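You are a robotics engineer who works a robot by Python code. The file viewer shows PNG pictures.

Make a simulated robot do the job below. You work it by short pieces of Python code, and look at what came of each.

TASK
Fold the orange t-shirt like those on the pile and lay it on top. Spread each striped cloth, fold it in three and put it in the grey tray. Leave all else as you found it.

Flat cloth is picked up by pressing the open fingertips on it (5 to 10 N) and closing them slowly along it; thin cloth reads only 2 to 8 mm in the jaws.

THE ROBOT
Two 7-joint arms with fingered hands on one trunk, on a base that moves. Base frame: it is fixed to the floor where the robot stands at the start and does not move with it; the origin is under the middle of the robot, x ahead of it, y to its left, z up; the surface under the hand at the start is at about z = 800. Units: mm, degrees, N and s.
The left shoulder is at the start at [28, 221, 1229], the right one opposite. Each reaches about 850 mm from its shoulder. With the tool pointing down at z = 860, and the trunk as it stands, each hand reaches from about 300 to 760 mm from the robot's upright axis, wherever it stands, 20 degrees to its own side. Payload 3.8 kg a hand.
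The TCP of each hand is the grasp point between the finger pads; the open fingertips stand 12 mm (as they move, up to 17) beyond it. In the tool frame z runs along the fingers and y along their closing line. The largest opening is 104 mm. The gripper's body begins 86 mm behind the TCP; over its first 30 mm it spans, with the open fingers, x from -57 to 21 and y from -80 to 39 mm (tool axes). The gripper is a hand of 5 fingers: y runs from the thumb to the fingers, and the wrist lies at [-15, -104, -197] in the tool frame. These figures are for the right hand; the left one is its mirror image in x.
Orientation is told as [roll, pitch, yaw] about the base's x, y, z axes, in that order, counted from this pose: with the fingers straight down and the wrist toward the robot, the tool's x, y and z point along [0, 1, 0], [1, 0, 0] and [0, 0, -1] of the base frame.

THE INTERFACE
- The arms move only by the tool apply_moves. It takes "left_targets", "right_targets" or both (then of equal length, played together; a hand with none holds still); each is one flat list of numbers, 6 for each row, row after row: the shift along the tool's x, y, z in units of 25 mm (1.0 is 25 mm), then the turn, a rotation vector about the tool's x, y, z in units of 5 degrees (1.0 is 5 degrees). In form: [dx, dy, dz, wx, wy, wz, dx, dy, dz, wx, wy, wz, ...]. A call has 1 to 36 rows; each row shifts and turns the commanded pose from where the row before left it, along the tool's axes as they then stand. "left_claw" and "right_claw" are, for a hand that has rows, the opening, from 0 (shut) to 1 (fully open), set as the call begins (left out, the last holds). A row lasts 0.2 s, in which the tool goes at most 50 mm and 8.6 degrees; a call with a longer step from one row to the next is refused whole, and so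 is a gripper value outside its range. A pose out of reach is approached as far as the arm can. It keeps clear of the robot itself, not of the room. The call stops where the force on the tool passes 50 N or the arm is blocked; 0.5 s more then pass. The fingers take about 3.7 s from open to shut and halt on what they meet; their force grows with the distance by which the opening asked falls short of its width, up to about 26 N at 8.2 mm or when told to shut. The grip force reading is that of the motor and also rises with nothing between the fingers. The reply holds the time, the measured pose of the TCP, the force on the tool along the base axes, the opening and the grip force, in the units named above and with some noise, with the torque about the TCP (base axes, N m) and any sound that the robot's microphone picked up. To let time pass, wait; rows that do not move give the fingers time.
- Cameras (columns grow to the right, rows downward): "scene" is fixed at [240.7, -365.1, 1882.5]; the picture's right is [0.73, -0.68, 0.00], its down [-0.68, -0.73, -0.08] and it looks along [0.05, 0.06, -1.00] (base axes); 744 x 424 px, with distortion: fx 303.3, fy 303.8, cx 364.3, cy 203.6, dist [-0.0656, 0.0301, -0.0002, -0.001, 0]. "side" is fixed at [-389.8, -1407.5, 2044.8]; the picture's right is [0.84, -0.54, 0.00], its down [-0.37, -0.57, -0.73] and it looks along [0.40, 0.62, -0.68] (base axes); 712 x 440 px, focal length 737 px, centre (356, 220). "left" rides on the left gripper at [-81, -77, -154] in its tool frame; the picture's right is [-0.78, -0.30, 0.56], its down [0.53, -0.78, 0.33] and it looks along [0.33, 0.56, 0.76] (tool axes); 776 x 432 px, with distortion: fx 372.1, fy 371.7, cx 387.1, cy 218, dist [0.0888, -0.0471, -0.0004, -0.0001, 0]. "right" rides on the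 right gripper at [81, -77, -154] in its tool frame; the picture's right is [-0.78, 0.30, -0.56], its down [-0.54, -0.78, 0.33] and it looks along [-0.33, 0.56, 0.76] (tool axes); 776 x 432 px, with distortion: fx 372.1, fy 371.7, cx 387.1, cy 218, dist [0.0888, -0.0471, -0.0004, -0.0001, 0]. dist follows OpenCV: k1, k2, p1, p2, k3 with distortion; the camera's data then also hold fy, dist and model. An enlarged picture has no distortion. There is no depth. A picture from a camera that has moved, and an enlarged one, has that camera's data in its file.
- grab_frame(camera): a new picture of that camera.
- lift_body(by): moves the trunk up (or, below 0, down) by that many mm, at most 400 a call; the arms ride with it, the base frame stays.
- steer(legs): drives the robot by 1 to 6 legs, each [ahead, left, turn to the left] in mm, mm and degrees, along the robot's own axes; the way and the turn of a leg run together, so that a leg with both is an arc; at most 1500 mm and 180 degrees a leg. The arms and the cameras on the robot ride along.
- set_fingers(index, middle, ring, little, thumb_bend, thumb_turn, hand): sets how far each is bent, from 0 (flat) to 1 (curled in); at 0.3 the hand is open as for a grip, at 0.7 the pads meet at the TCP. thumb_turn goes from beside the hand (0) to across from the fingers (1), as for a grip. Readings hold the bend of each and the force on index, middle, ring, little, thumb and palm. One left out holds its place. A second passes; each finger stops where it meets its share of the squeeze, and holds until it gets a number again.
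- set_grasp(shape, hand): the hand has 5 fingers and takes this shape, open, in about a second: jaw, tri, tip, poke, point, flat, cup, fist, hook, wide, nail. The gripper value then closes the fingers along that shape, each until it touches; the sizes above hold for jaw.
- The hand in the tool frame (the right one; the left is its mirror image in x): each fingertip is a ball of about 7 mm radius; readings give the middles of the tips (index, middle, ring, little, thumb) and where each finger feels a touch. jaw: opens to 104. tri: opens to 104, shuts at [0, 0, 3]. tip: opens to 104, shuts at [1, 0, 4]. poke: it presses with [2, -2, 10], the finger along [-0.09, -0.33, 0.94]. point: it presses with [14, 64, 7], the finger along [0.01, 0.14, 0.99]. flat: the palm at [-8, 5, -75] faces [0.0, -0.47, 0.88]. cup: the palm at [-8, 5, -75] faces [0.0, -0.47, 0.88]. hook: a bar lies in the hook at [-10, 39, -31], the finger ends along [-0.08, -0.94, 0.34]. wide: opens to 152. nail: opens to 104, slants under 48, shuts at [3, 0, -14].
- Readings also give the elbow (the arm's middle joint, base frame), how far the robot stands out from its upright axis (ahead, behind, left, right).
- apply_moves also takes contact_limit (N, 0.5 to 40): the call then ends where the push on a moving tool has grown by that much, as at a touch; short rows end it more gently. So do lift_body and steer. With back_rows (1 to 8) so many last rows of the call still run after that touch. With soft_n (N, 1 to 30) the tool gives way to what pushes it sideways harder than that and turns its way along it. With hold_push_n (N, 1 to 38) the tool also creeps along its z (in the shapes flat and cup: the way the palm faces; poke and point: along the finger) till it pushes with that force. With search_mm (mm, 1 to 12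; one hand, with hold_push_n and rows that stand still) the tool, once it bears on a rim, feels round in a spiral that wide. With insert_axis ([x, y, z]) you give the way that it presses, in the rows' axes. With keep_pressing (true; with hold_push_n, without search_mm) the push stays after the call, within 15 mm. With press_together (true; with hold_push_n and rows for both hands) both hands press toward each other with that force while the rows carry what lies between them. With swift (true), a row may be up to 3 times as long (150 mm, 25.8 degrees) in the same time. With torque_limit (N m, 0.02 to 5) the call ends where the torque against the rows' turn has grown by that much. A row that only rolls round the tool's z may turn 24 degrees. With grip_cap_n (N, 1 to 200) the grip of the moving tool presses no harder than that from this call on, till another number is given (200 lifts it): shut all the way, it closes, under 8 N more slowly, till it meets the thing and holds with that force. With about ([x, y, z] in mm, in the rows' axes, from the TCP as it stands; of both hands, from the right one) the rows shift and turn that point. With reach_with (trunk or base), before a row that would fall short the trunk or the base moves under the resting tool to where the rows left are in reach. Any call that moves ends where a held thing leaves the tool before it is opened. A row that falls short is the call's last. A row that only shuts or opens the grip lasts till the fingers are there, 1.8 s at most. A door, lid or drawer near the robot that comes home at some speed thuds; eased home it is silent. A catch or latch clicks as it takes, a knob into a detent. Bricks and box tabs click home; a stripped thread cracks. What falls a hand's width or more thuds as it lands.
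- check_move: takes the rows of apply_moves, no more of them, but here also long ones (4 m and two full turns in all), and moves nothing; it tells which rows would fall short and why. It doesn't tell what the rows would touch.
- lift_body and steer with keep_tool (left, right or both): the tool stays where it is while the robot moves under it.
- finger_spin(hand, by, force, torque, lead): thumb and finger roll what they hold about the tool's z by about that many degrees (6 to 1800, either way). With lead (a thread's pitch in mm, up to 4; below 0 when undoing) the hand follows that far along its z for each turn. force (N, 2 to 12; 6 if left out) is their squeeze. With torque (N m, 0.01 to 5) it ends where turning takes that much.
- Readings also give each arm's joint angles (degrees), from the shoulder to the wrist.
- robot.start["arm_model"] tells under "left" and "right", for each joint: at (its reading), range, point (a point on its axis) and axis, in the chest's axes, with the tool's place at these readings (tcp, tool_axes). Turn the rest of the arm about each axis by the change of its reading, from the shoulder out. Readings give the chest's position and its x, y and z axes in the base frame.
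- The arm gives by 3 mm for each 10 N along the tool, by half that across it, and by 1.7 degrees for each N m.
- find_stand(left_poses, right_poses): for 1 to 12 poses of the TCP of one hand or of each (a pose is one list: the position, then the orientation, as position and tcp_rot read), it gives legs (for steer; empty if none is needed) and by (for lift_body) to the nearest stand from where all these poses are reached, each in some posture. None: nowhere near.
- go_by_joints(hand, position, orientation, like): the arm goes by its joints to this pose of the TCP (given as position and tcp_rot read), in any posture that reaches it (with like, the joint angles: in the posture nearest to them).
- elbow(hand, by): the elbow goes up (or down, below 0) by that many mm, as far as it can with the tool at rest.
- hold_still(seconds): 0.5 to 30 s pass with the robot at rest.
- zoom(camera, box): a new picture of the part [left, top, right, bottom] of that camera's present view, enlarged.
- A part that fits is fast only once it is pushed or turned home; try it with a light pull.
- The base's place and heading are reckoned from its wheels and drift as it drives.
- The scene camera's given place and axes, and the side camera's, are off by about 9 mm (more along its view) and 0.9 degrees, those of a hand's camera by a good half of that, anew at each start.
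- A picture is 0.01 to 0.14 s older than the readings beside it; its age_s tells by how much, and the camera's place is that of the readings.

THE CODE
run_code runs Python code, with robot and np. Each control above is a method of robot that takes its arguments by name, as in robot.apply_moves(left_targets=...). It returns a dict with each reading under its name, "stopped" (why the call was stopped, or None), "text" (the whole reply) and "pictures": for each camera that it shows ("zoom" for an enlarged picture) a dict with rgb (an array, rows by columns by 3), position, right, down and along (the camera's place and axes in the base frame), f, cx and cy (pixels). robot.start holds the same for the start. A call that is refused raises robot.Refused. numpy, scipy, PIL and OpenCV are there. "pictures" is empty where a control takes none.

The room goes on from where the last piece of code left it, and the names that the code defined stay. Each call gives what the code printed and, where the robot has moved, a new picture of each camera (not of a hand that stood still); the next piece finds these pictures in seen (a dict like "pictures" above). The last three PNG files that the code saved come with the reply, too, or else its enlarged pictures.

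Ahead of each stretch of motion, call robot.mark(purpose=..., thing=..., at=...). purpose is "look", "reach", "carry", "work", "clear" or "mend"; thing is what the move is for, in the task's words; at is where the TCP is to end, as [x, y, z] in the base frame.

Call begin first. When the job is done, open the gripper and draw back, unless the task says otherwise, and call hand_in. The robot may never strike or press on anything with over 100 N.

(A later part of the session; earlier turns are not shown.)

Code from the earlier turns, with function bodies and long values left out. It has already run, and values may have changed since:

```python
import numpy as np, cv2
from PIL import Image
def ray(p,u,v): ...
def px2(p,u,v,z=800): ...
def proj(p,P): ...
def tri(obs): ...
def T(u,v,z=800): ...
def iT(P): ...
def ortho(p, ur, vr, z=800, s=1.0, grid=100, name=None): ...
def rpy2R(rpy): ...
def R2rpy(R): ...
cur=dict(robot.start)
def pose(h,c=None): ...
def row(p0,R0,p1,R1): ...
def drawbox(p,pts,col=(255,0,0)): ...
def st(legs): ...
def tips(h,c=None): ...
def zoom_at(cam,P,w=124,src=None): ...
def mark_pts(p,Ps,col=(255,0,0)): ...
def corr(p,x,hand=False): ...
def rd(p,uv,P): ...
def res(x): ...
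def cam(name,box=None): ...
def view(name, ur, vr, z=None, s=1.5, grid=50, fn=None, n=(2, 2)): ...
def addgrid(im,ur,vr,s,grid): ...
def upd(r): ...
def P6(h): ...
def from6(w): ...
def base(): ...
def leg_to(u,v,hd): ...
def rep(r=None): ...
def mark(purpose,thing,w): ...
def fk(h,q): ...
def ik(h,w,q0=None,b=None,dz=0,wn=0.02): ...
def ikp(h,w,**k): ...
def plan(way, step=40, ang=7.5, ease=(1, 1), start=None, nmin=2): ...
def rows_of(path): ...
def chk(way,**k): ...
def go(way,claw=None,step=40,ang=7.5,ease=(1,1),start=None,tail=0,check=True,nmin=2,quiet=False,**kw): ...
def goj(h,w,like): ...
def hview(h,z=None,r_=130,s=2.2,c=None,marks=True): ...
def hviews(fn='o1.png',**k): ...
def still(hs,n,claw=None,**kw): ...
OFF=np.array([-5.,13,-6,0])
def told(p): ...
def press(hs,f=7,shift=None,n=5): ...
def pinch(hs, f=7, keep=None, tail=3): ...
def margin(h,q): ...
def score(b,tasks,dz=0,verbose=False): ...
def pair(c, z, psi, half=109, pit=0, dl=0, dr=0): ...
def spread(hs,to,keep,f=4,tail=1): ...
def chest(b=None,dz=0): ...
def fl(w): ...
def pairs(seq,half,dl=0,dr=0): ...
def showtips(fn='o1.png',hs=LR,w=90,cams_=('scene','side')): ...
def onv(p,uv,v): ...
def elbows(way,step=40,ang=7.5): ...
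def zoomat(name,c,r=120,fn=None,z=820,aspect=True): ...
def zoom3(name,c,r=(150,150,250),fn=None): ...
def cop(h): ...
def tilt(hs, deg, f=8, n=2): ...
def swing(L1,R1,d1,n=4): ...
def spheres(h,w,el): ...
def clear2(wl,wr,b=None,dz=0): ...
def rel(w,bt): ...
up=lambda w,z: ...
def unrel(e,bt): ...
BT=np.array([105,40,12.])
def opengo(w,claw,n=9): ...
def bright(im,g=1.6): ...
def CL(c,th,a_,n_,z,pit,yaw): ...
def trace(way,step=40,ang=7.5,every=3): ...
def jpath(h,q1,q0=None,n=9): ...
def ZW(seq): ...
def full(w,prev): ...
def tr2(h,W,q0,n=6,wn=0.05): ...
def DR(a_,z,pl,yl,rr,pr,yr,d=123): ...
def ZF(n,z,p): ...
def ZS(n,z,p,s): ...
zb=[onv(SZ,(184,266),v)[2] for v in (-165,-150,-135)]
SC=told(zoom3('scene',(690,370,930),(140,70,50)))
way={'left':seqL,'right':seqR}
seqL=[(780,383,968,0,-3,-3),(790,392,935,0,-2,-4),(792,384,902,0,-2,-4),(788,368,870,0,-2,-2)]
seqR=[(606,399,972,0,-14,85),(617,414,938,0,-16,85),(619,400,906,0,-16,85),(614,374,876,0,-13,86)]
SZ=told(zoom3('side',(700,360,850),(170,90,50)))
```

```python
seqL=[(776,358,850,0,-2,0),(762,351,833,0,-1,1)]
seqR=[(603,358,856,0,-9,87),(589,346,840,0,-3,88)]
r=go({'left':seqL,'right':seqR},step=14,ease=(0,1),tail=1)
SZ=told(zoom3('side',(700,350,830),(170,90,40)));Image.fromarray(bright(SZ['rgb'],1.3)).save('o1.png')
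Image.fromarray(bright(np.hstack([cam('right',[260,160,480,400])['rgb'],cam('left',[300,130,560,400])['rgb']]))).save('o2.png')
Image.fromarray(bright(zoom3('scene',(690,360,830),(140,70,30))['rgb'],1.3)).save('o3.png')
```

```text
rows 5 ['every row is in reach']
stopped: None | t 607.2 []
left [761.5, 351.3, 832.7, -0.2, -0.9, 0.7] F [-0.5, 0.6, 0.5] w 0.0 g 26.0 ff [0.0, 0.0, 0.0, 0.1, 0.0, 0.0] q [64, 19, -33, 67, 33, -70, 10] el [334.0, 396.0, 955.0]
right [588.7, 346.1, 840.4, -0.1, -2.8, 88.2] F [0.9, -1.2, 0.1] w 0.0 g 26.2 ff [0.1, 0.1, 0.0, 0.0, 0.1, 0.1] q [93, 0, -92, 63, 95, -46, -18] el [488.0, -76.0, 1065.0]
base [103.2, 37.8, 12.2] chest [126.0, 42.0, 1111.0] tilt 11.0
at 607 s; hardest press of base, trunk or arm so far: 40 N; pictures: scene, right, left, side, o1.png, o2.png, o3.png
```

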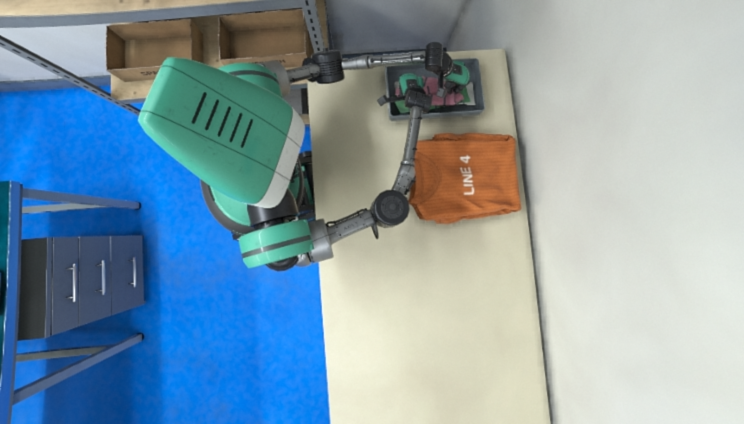

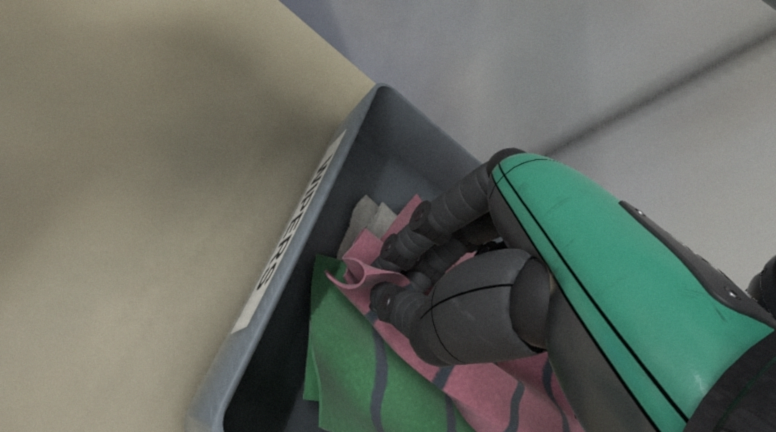

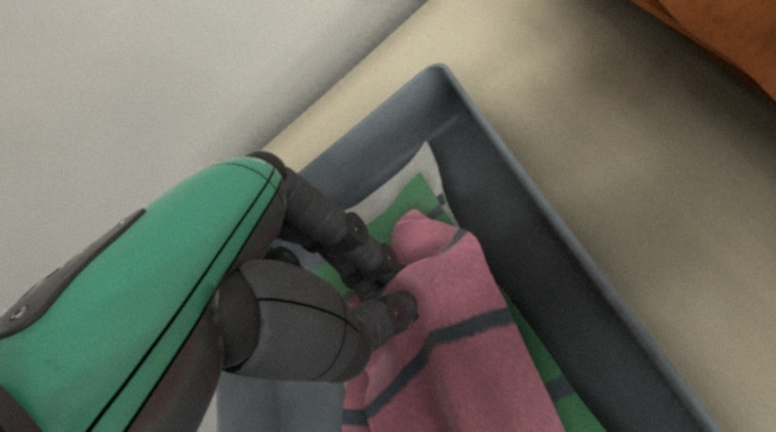

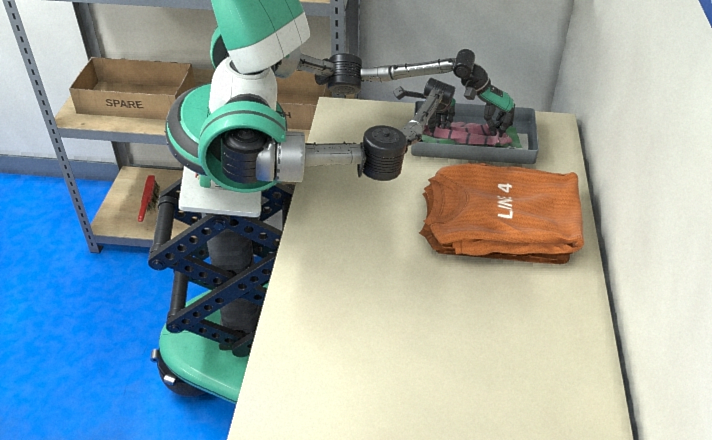

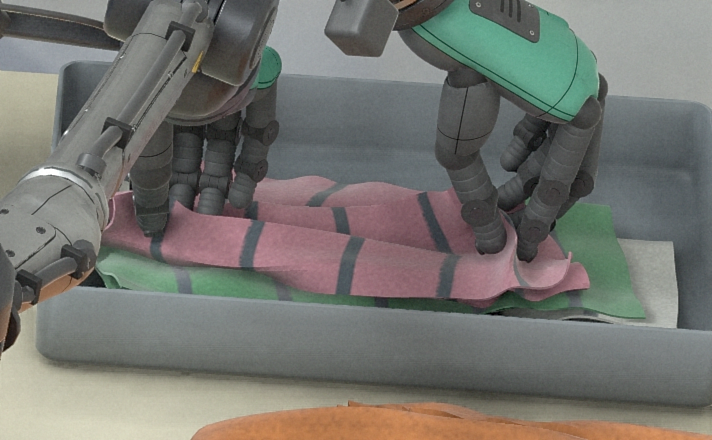

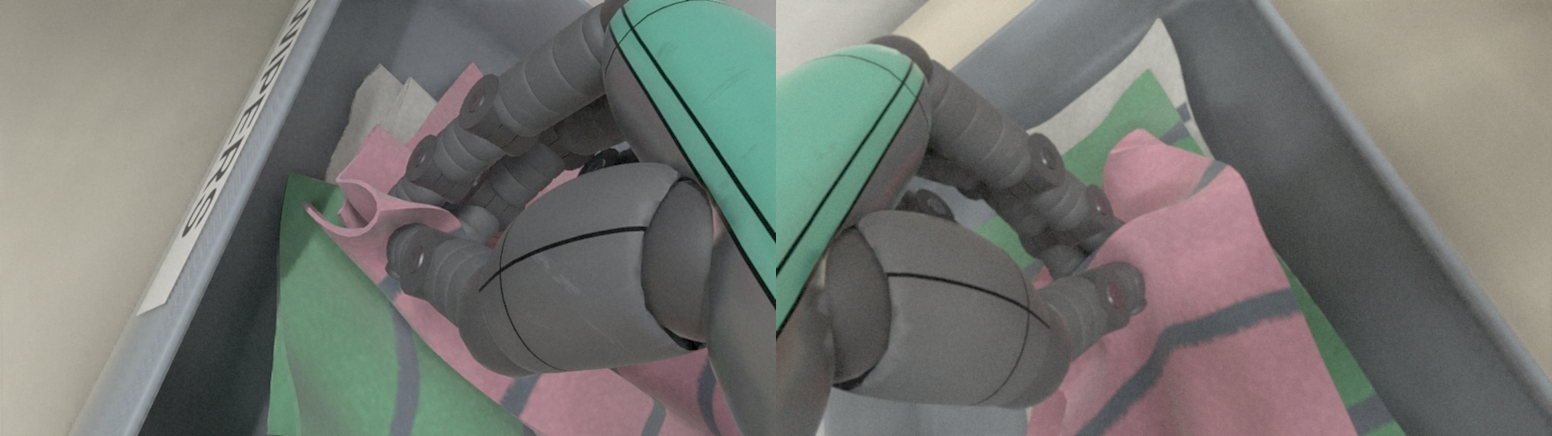

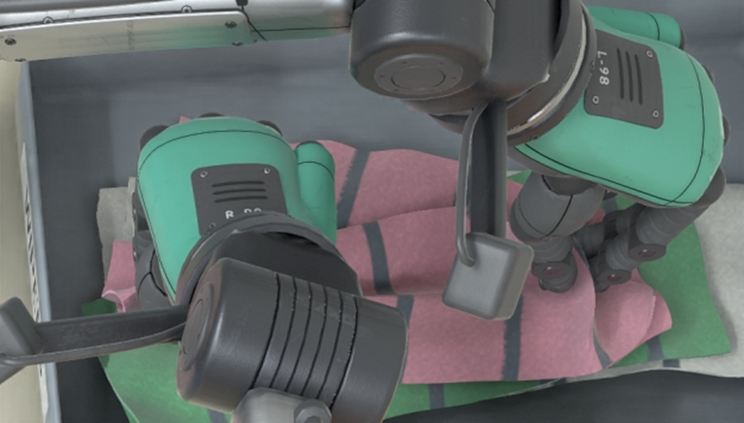

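```python
mark('work','pink striped cloth',(590,335,834))
seqL=[(762,346,834,0,-1,3),(762,341,835,0,-1,6)]
seqR=[(592,320,844,0,-3,91),(596,294,848,0,-1,94)]
r=go({'left':seqL,'right':seqR},step=12,tail=1)
SZ=told(zoom3('side',(700,350,830),(170,90,40)));Image.fromarray(bright(SZ['rgb'],1.3)).save('o1.png')
Image.fromarray(bright(cam('right',[260,130,500,400])['rgb'])).save('o2.png')
view('scene',(520,900),(220,480),z=815,s=2.4,fn='o3.png',n=(2,1),grid=20);
```

```text
rows 7 ['every row is in reach']
stopped: None | t 608.9 []
left [761.8, 341.2, 835.4, -0.3, -1.1, 6.1] F [-1.4, 0.5, 0.1] w 0.0 g 26.6 ff [0.1, 0.0, 0.0, 0.0, 0.0, 0.0] q [64, 18, -34, 68, 28, -71, 18] el [336.0, 390.0, 952.0]
right [596.3, 294.4, 848.3, 0.1, -1.2, 93.8] F [1.4, -0.8, -1.0] w 0.0 g 25.8 ff [0.0, 0.0, 0.0, 0.0, 0.0, 0.1] q [93, 9, -89, 70, 98, -52, -26] el [498.0, -120.0, 1063.0]
base [103.2, 37.8, 12.2] chest [126.0, 42.0, 1111.0] tilt 11.0
at 609 s; hardest press of base, trunk or arm so far: 40 N; pictures: scene, right, left, side, o1.png, o2.png, o3.png
```

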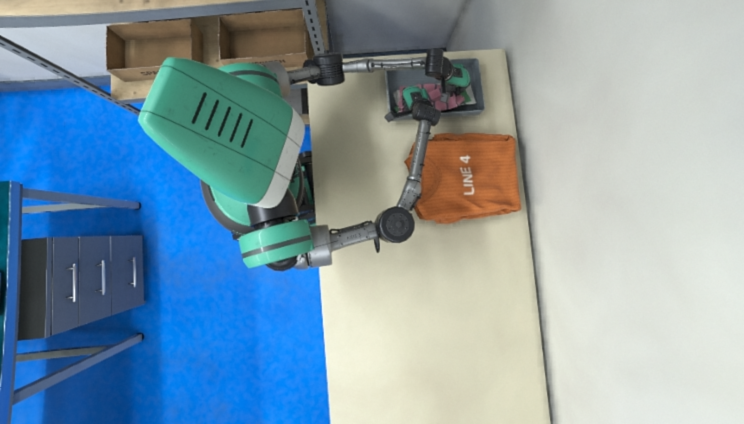

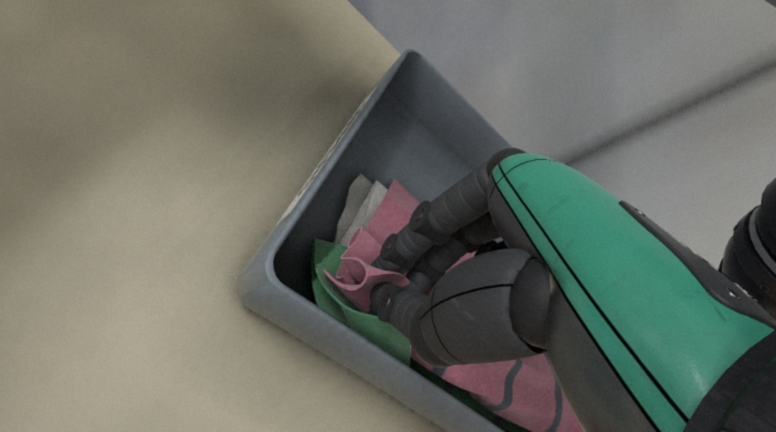

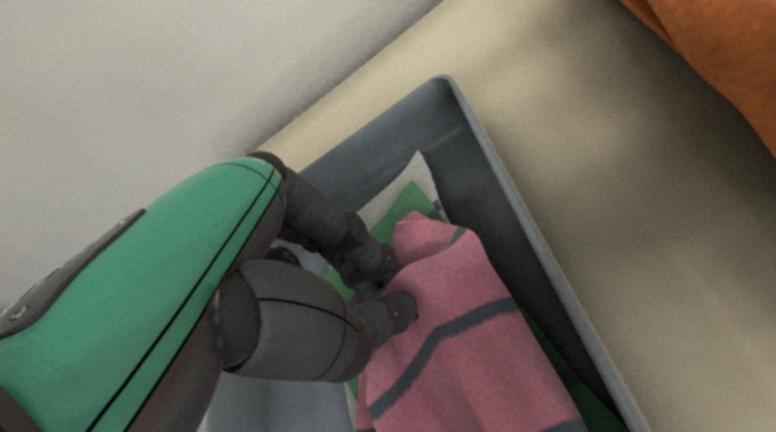

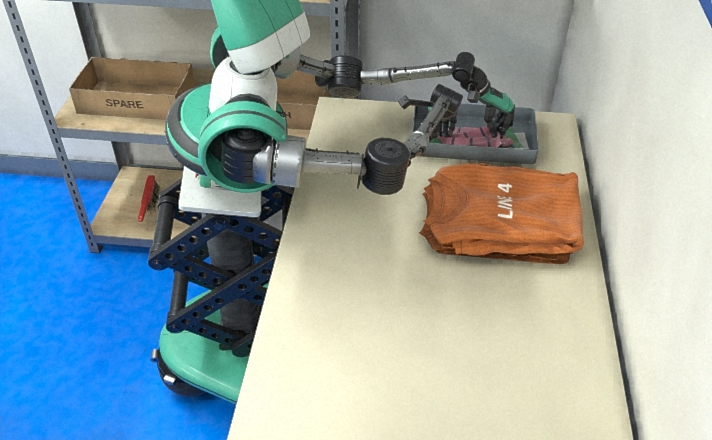

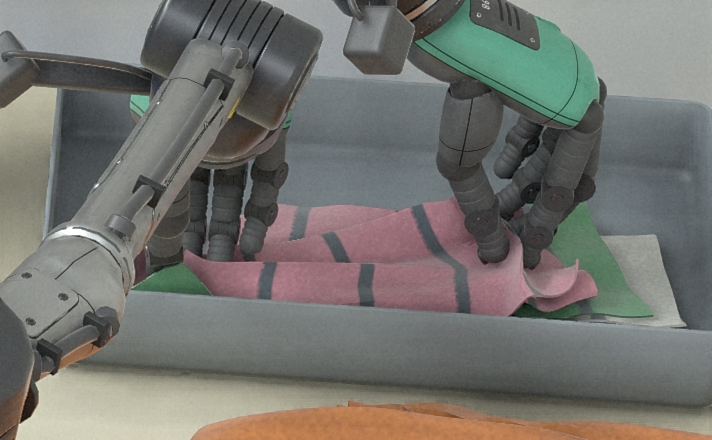

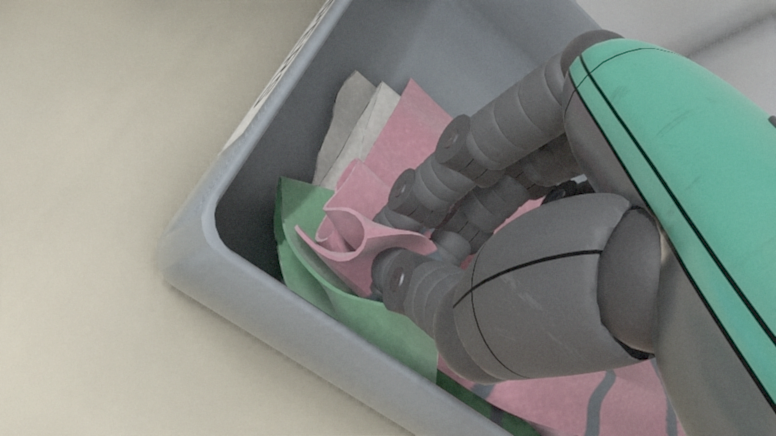

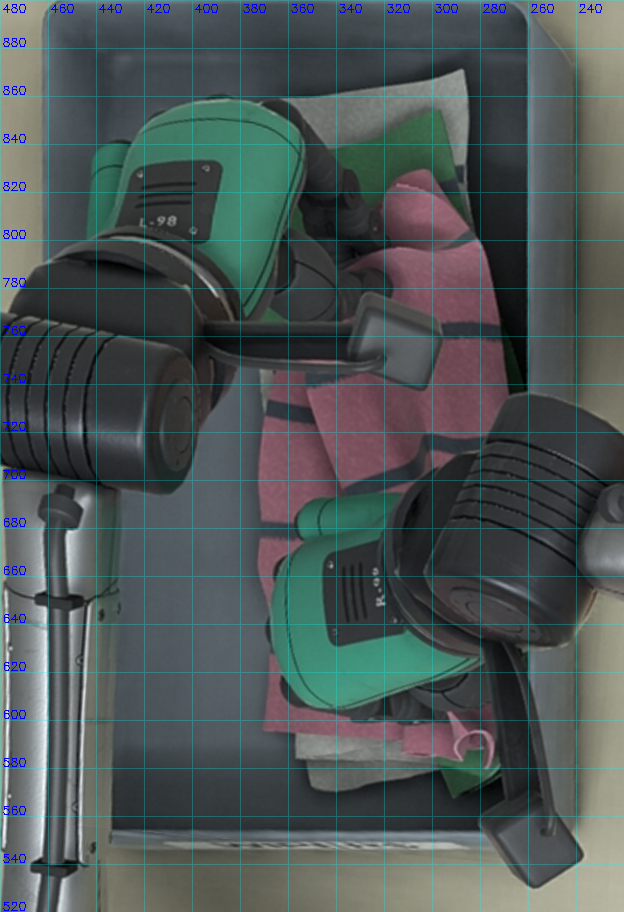

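```python
mark('mend','pink striped cloth',(590,346,836))
seqL=[(762,346,834,0,-1,3),(762,352,832,0,-1,1)]
seqR=[(593,320,843,0,2,91),(590,346,837,0,2,88)]
r=go({'left':seqL,'right':seqR},step=12,tail=1)
SZ=told(zoom3('side',(700,350,830),(170,90,40)));Image.fromarray(bright(SZ['rgb'],1.3)).save('o1.png')
Image.fromarray(bright(cam('right',[260,130,500,432])['rgb'])).save('o2.png')
view('scene',(520,900),(220,480),z=815,s=2.4,fn='o3.png',n=(2,1),grid=20);
```

```text
rows 7 ['every row is in reach']
stopped: None | t 610.6 []
left [762.0, 351.6, 832.0, 0.2, -0.9, 1.1] F [-0.5, 0.1, 0.1] w 0.0 g 25.9 ff [0.0, 0.0, 0.0, 0.0, 0.0, 0.0] q [64, 19, -33, 67, 32, -70, 10] el [334.0, 395.0, 954.0]
right [589.5, 345.1, 836.4, 0.1, 2.1, 88.2] F [0.0, -0.9, 0.0] w 0.0 g 25.7 ff [0.0, 0.1, 0.0, 0.0, 0.0, 0.0] q [94, -4, -92, 58, 96, -51, -18] el [482.0, -58.0, 1069.0]
base [103.2, 37.8, 12.2] chest [126.0, 42.0, 1111.0] tilt 11.0
at 611 s; hardest press of base, trunk or arm so far: 40 N; pictures: scene, right, left, side, o1.png, o2.png, o3.png
```

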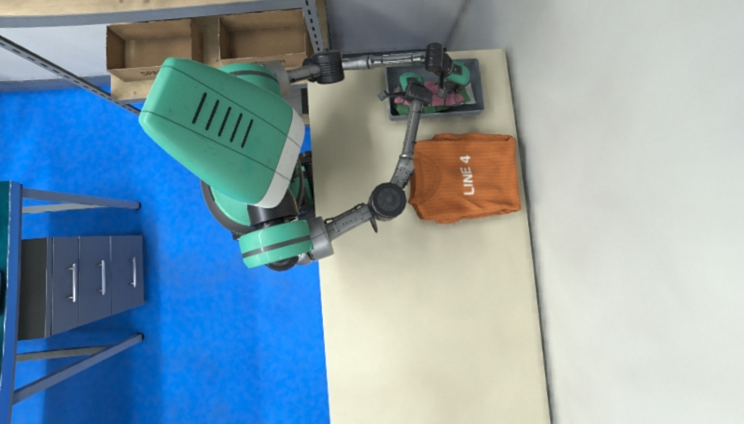

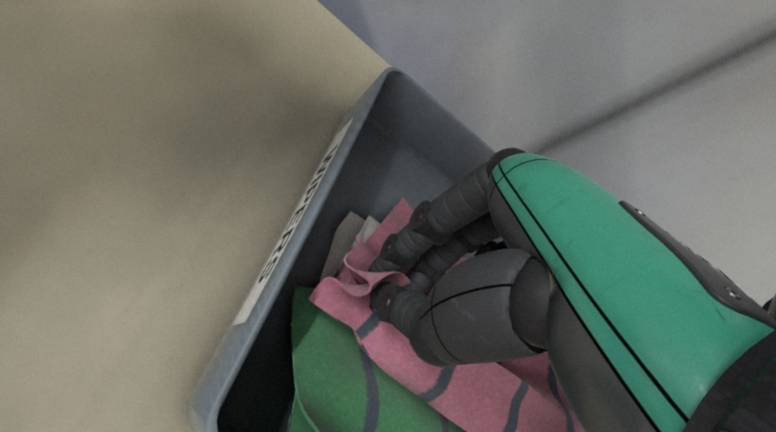

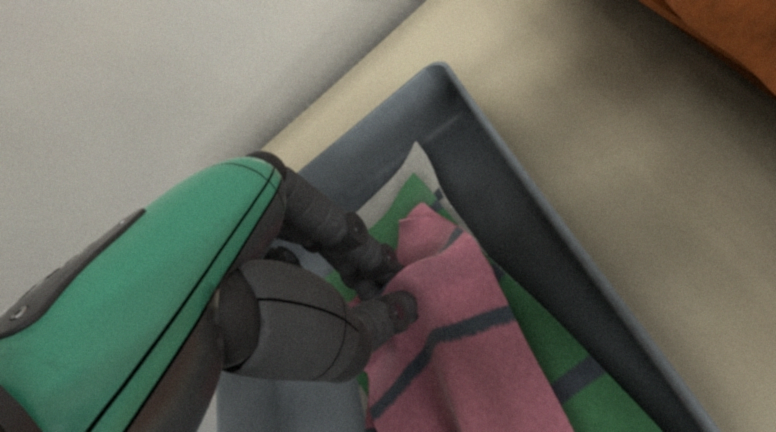

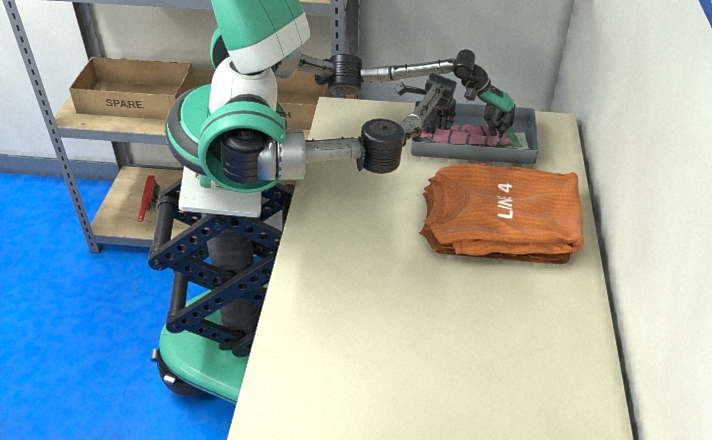

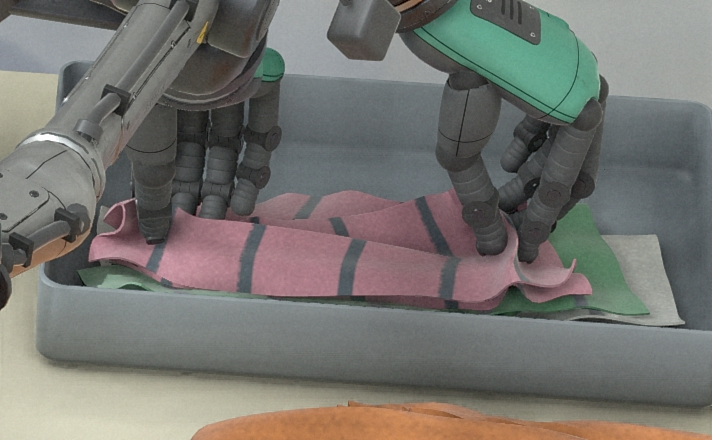

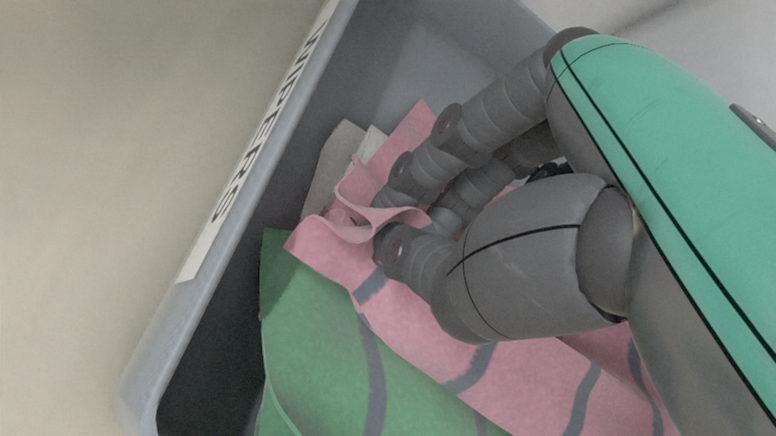

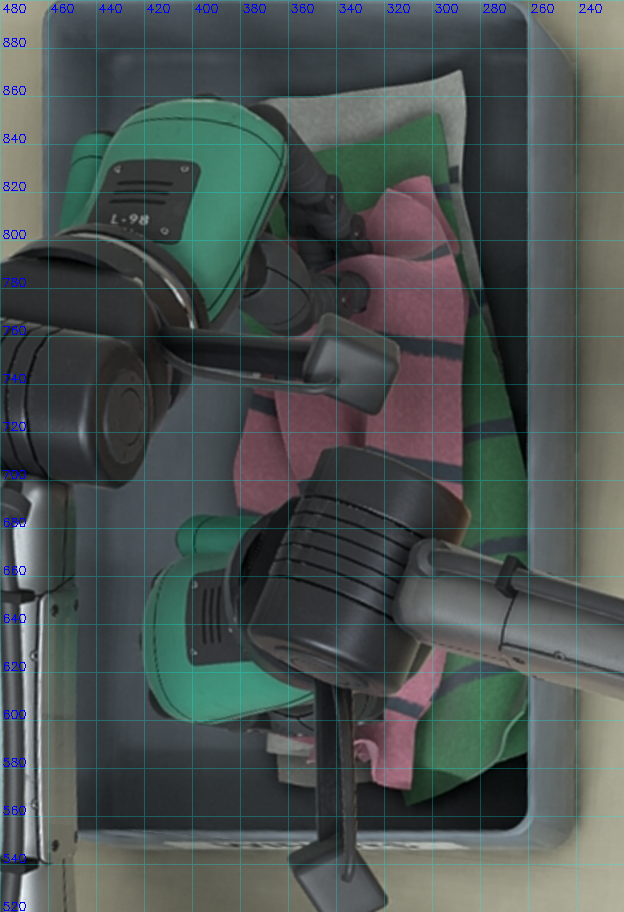

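```python
import inspect
print(rep() if False else '')
zoom3('side',(700,350,830),(170,90,40),'a.png')
view('scene',(520,900),(220,480),z=815,s=2.4,fn='b.png',n=(2,1),grid=20)
```

```text
at 611 s; hardest press of base, trunk or arm so far: 40 N; pictures: a.png, b.png
```

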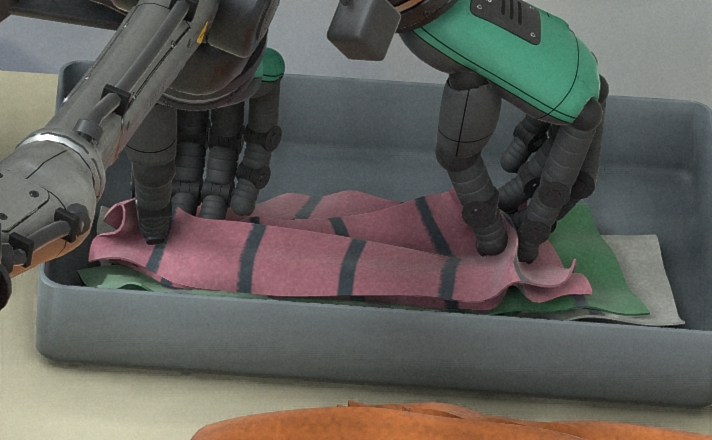

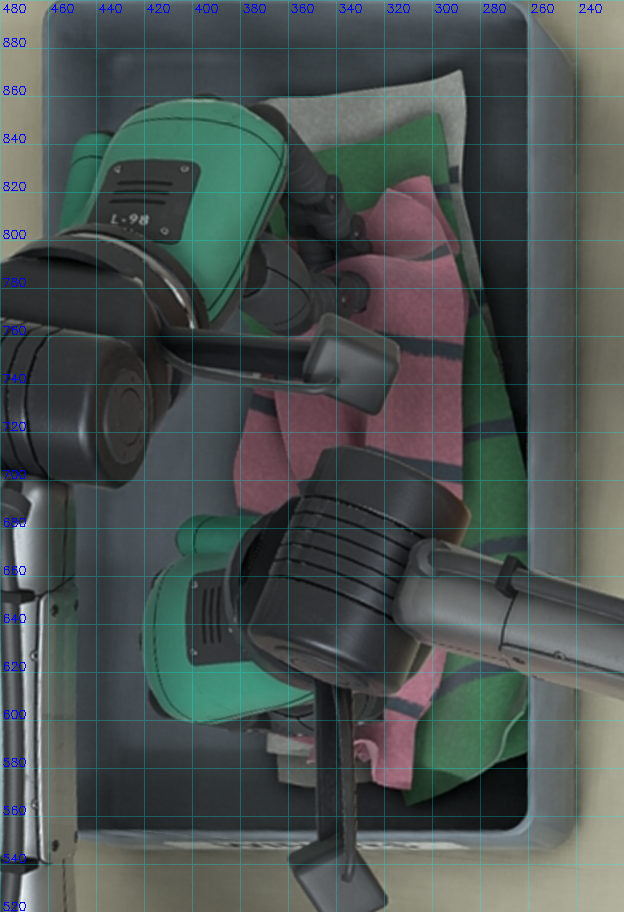

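```python
Image.fromarray(cam('right')['rgb']).save('a.png')
Image.fromarray(cam('right',[260,130,500,432])['rgb']).save('b.png')
Image.fromarray(cam('left')['rgb']).save('c.png')
print(P6('left'),P6('right'))
print({k:v for k,v in cur.items() if 'tip' in k or 'force' in k or 'open' in k})
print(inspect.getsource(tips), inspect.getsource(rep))
```

```text
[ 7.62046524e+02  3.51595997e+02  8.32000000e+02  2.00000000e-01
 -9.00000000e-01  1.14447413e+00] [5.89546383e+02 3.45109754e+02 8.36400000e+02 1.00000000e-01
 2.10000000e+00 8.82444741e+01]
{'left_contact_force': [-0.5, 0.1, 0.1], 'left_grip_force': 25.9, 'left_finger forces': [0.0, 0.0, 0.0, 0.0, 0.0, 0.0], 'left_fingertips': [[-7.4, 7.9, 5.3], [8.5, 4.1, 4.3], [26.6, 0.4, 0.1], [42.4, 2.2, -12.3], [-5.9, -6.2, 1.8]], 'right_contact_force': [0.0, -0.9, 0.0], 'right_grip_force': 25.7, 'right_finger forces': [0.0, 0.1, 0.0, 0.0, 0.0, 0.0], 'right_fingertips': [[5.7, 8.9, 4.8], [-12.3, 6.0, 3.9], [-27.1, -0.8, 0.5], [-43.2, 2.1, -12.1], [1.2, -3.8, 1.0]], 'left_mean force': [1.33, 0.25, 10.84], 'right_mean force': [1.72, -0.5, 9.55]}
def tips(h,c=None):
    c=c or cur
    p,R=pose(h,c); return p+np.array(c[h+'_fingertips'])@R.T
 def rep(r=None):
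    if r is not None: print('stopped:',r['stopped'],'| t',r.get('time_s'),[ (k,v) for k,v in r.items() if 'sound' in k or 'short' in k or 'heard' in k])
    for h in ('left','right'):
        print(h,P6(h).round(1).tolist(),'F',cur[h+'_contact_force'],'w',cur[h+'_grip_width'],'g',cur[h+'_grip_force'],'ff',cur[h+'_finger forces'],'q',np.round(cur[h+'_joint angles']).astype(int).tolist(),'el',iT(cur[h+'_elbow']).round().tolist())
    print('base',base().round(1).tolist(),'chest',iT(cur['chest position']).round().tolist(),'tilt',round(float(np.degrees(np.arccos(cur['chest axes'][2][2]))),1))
at 611 s; hardest press of base, trunk or arm so far: 40 N; pictures: a.png, b.png, c.png
```

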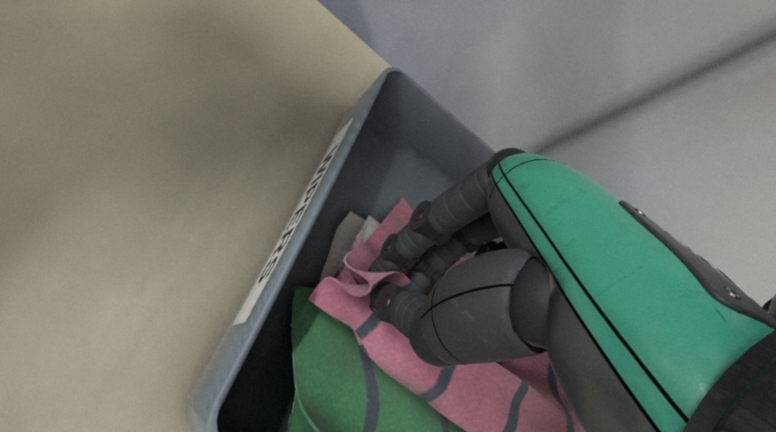

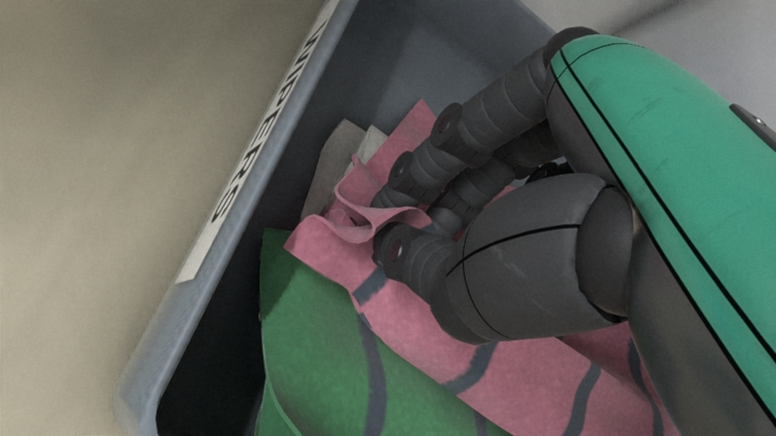

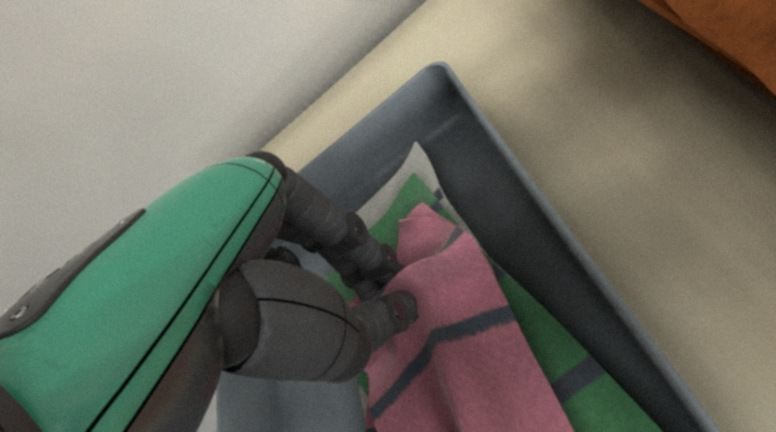

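```python
mark('carry','pink striped cloth',(589.5,347,820))
r=go({'right':[(589.5,347,826,0,2,88)]},quiet=True)
r=press(['right'],8,n=5)
r=still(['right'],2,hold_push_n=8)
rep(r);print(cop('right'),cur['right_mean force'])
print([iT(t).round(1).tolist() for t in tips('right')])
Image.fromarray(cam('right',[260,130,500,432])['rgb']).save('b.png')
zoom3('side',(700,350,830),(170,90,40),'a.png')
```

```text
rows 2 ['every row is in reach']
stopped: None | t 613.4 []
left [761.4, 351.2, 832.3, 0.2, -0.9, 1.1] F [-0.7, 0.5, 0.1] w 0.0 g 26.4 ff [0.0, 0.0, 0.0, 0.1, 0.0, 0.0] q [64, 19, -33, 67, 32, -70, 10] el [334.0, 395.0, 954.0]
right [589.8, 347.7, 824.9, 0.0, 2.0, 87.7] F [-0.4, -2.3, 7.6] w 0.0 g 25.9 ff [0.0, 0.0, 0.1, 0.1, 0.0, 0.1] q [93, -4, -92, 56, 95, -50, -19] el [481.0, -54.0, 1062.0]
base [103.2, 37.8, 12.2] chest [126.0, 42.0, 1111.0] tilt 11.0
[-2.2 20.9 -7.5] [-0.03, -2.01, 7.2]
[[584.4, 356.7, 819.8], [602.3, 353.1, 820.8], [616.8, 345.8, 824.4], [633.0, 348.5, 836.9], [588.4, 343.9, 824.0]]
at 613 s; hardest press of base, trunk or arm so far: 40 N; pictures: scene, right, side, b.png, a.png
```

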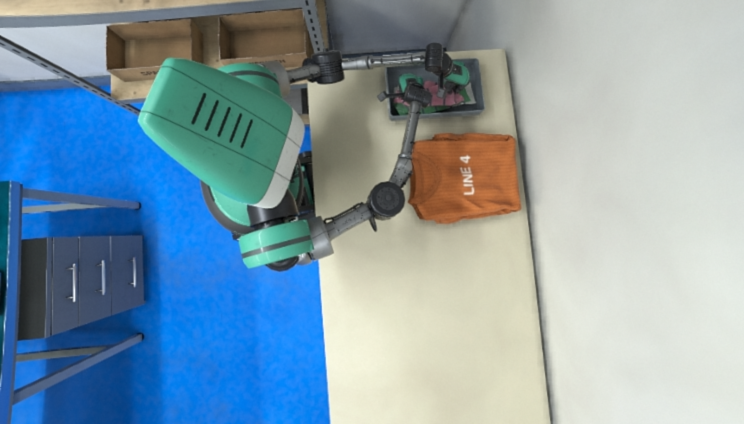

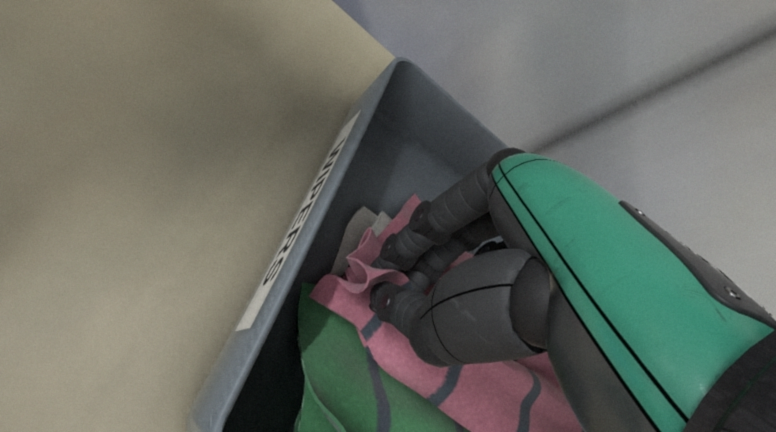

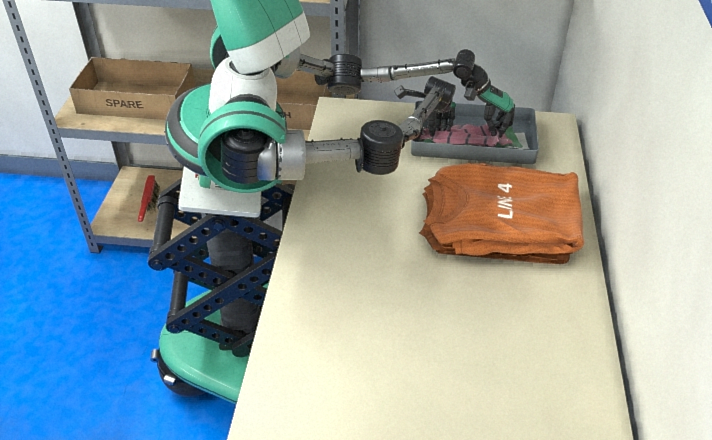

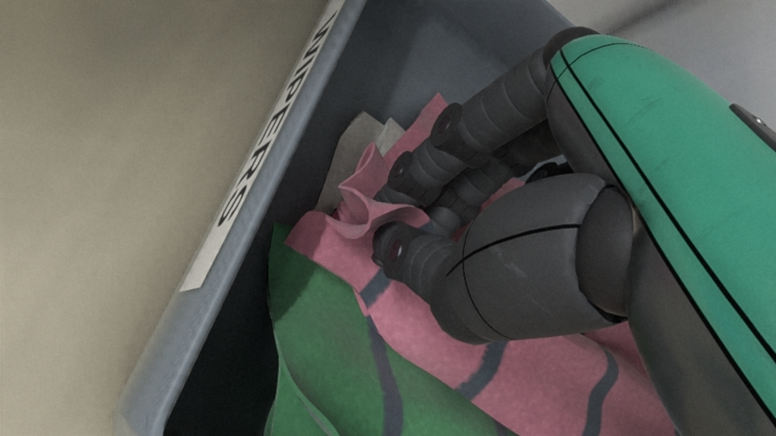

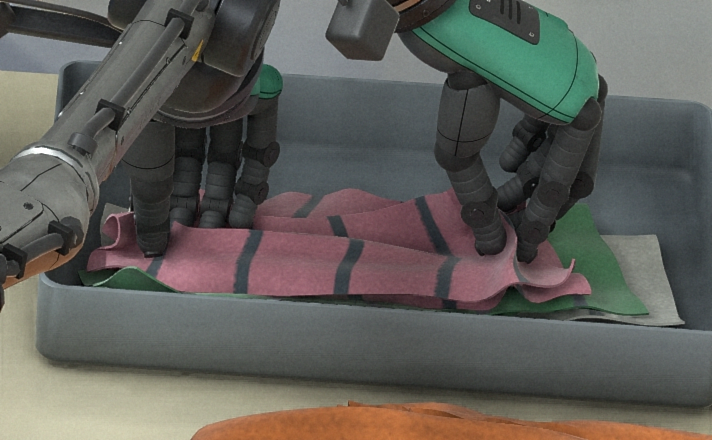

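```python
mark('work','pink striped cloth',(590,372,822))
p=P6('right')
r=go({'right':[(p[0],p[1]+11,p[2],0,-2,88)]},claw={'right':0.18},nmin=4,ease=(0,0),check=False,quiet=True,tail=2,hold_push_n=8)
rep(r);print(cop('right'),cur['right_mean force'])
print([iT(t).round(1).tolist() for t in tips('right')])
Image.fromarray(cam('right',[260,130,500,432])['rgb']).save('b.png')
zoom3('side',(700,350,830),(170,90,40),'a.png')
```

```text
stopped: None | t 615.1 []
left [761.8, 351.3, 832.4, 0.2, -0.9, 1.1] F [0.1, -0.3, -0.3] w 0.0 g 26.4 ff [0.1, 0.1, 0.0, 0.1, 0.0, 0.0] q [64, 19, -33, 67, 32, -70, 10] el [335.0, 394.0, 954.0]
right [589.1, 358.1, 821.4, -0.1, -1.9, 88.2] F [-0.7, -0.9, 2.5] w 17.2 g 5.5 ff [0.1, 0.1, 0.1, 0.0, 0.0, 0.1] q [91, -4, -91, 57, 95, -47, -20] el [479.0, -57.0, 1053.0]
base [103.2, 37.8, 12.2] chest [126.0, 42.0, 1111.0] tilt 11.0
[-17.1  39.6  -2.5] [-0.87, -0.79, 4.09]
[[583.5, 371.7, 818.8], [600.8, 372.3, 820.7], [616.4, 370.4, 821.9], [632.9, 371.2, 833.9], [587.9, 354.0, 822.8]]
at 615 s; hardest press of base, trunk or arm so far: 40 N; pictures: scene, right, side, b.png, a.png
```

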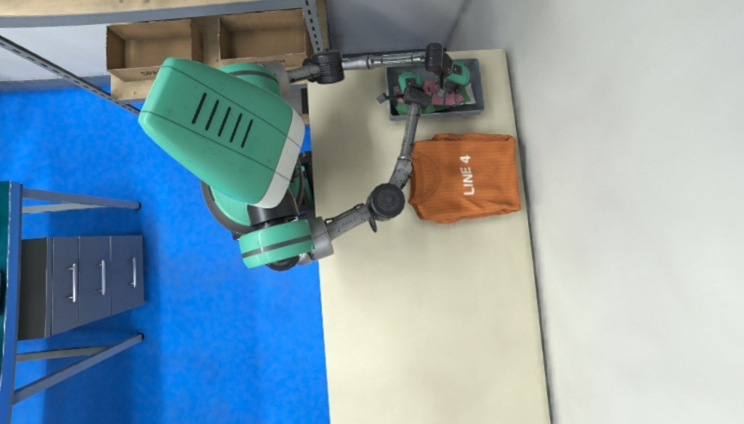

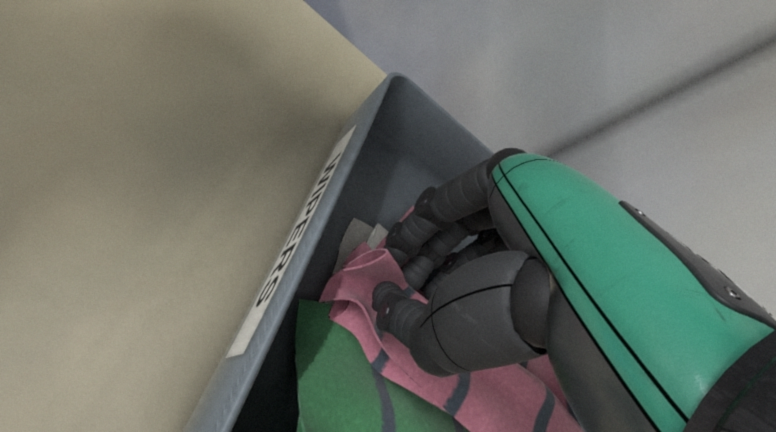

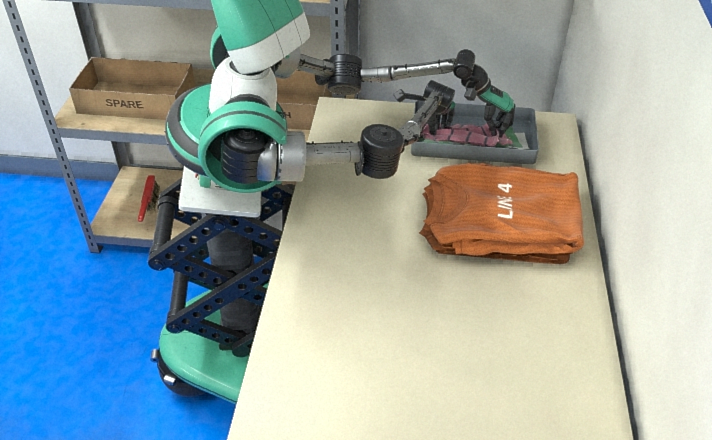

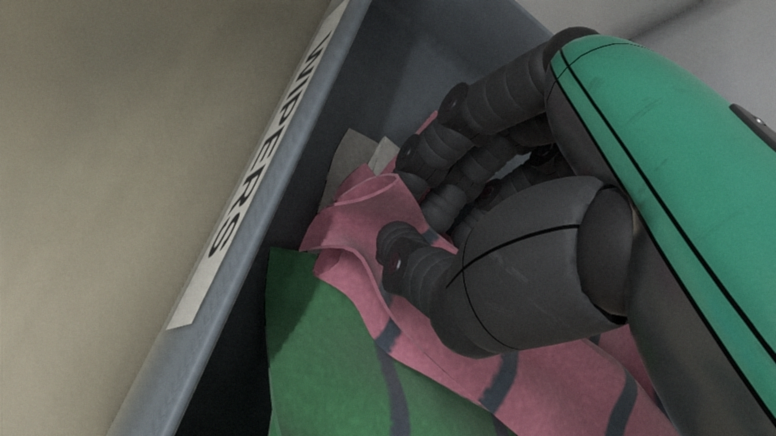

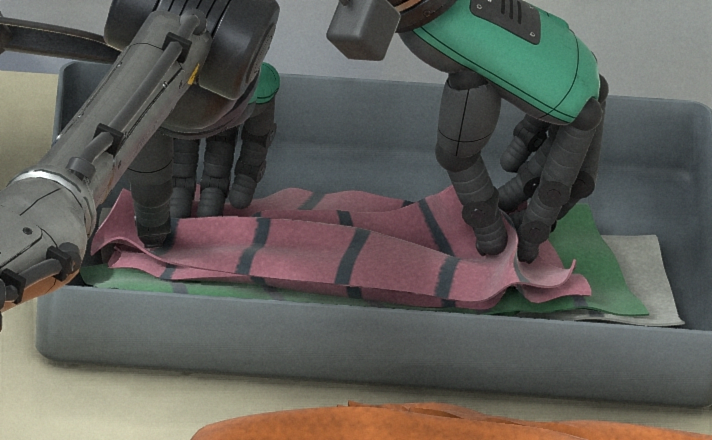

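```python
p=cam('right',[300,200,440,340]);Image.fromarray(bright(p['rgb']) if callable(bright) else p['rgb']).save('b.png')
zoom3('side',(610,350,825),(60,70,20),'a.png')
view('scene',(520,900),(220,480),z=815,s=2.4,fn='c.png',n=(2,1),grid=20)
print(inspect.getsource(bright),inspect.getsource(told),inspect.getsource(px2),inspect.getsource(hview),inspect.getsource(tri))
```

```text
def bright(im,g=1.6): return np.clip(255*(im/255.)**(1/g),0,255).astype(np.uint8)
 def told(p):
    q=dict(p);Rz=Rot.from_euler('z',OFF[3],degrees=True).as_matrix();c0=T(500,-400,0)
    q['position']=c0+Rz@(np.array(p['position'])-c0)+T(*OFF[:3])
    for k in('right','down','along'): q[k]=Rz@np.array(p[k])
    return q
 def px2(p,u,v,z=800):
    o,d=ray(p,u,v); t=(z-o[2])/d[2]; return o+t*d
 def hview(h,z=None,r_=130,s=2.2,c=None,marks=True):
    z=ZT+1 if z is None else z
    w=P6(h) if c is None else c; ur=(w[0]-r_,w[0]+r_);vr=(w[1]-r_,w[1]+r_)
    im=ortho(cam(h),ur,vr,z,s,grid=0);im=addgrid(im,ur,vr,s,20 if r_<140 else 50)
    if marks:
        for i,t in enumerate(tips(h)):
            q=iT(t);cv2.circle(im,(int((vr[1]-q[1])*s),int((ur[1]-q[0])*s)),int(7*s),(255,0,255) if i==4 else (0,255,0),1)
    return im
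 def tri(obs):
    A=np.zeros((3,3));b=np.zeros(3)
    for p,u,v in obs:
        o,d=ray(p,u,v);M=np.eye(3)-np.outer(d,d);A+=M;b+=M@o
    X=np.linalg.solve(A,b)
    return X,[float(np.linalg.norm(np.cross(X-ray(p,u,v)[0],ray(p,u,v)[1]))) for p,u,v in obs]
at 615 s; hardest press of base, trunk or arm so far: 40 N; pictures: b.png, a.png, c.png
```

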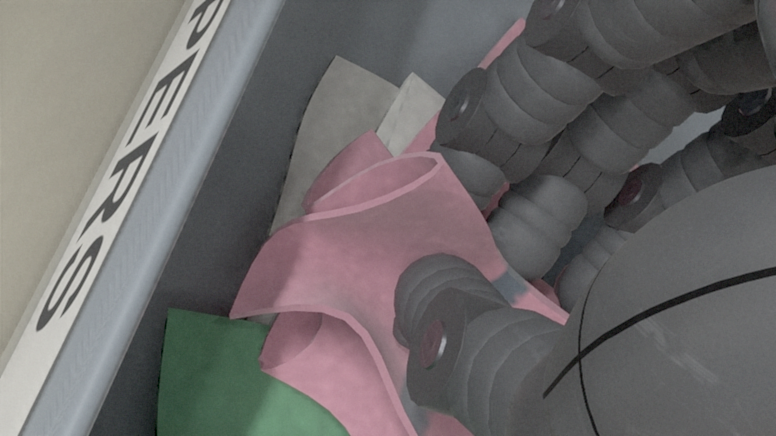

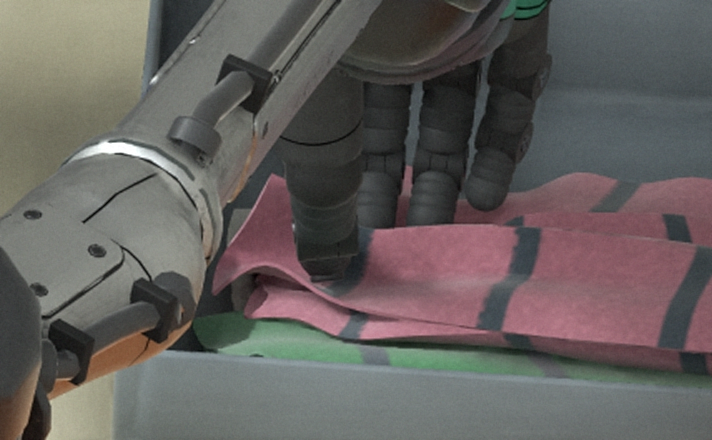

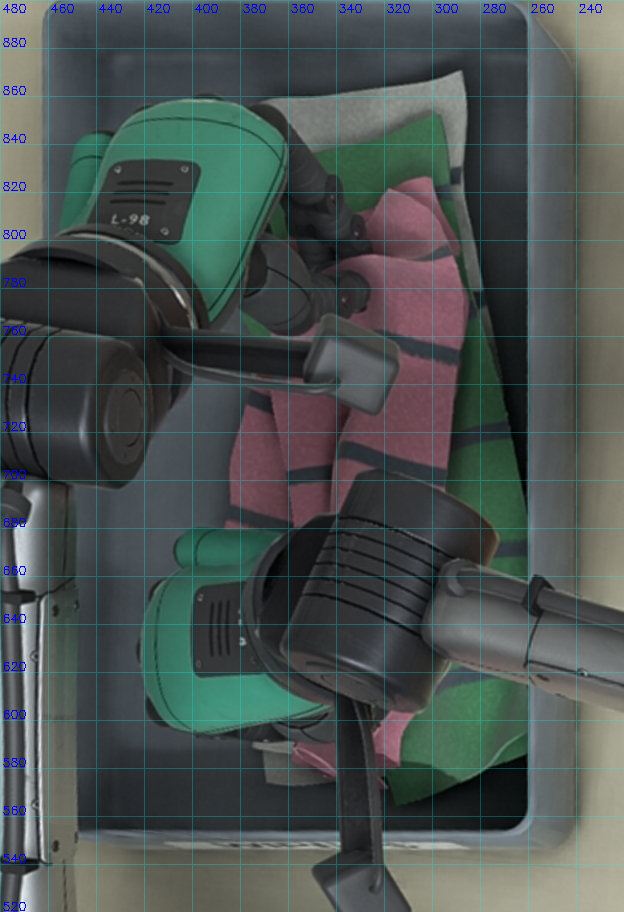

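```python
print(cur['right_fingertips'],cur['right_wrist_torque'])
r=still(['right'],4,hold_push_n=8)
rep(r);print(cop('right'),cur['right_mean force'],cur['right_fingertips'])
print([iT(t).round(1).tolist() for t in tips('right')])
print({k:v for k,v in cur.items() if k.startswith('right') and ('touch' in k or 'bend' in k)})
p=cam('right',[300,200,440,340]);Image.fromarray(bright(p['rgb'])).save('b.png')
zoom3('side',(610,350,825),(60,70,20),'a.png')
```

```text
[[6.0, 13.3, 3.0], [-11.2, 14.5, 1.2], [-26.9, 13.1, 0.0], [-43.4, 14.8, -11.9], [1.1, -4.1, -1.5]] [0.04, -0.09, -0.05]
stopped: None | t 616.4 []
left [761.4, 351.2, 832.4, 0.2, -0.9, 1.1] F [0.1, 0.0, -0.1] w 0.0 g 25.7 ff [0.0, 0.1, 0.0, 0.0, 0.0, 0.1] q [64, 19, -33, 67, 32, -70, 10] el [334.0, 395.0, 954.0]
right [589.0, 359.7, 821.0, -0.1, -2.2, 88.2] F [0.2, 0.4, 9.4] w 13.2 g 1.0 ff [0.0, 0.0, 0.0, 0.0, 0.1, 0.0] q [91, -4, -91, 56, 95, -46, -21] el [479.0, -55.0, 1052.0]
base [103.2, 37.8, 12.2] chest [125.0, 42.0, 1111.0] tilt 11.0
[-0.4 11.9 -9.4] [0.37, 0.14, 6.7] [[6.5, 14.1, 3.4], [-11.5, 13.9, 4.2], [-27.3, 10.2, -0.1], [-42.6, 11.9, -12.1], [-0.4, -5.9, 1.2]]
[[583.0, 374.1, 818.1], [600.9, 373.4, 817.4], [616.6, 369.0, 821.5], [631.9, 369.8, 833.6], [589.2, 353.8, 819.6]]
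{'right_bend': [0.65, 0.65, 0.69, 0.68, 0.65, 1.0], 'right_touch': [None, None, None, None, [4.0, -32.5, 11.9]]}
at 616 s; hardest press of base, trunk or arm so far: 40 N; pictures: scene, right, side, b.png, a.png
```

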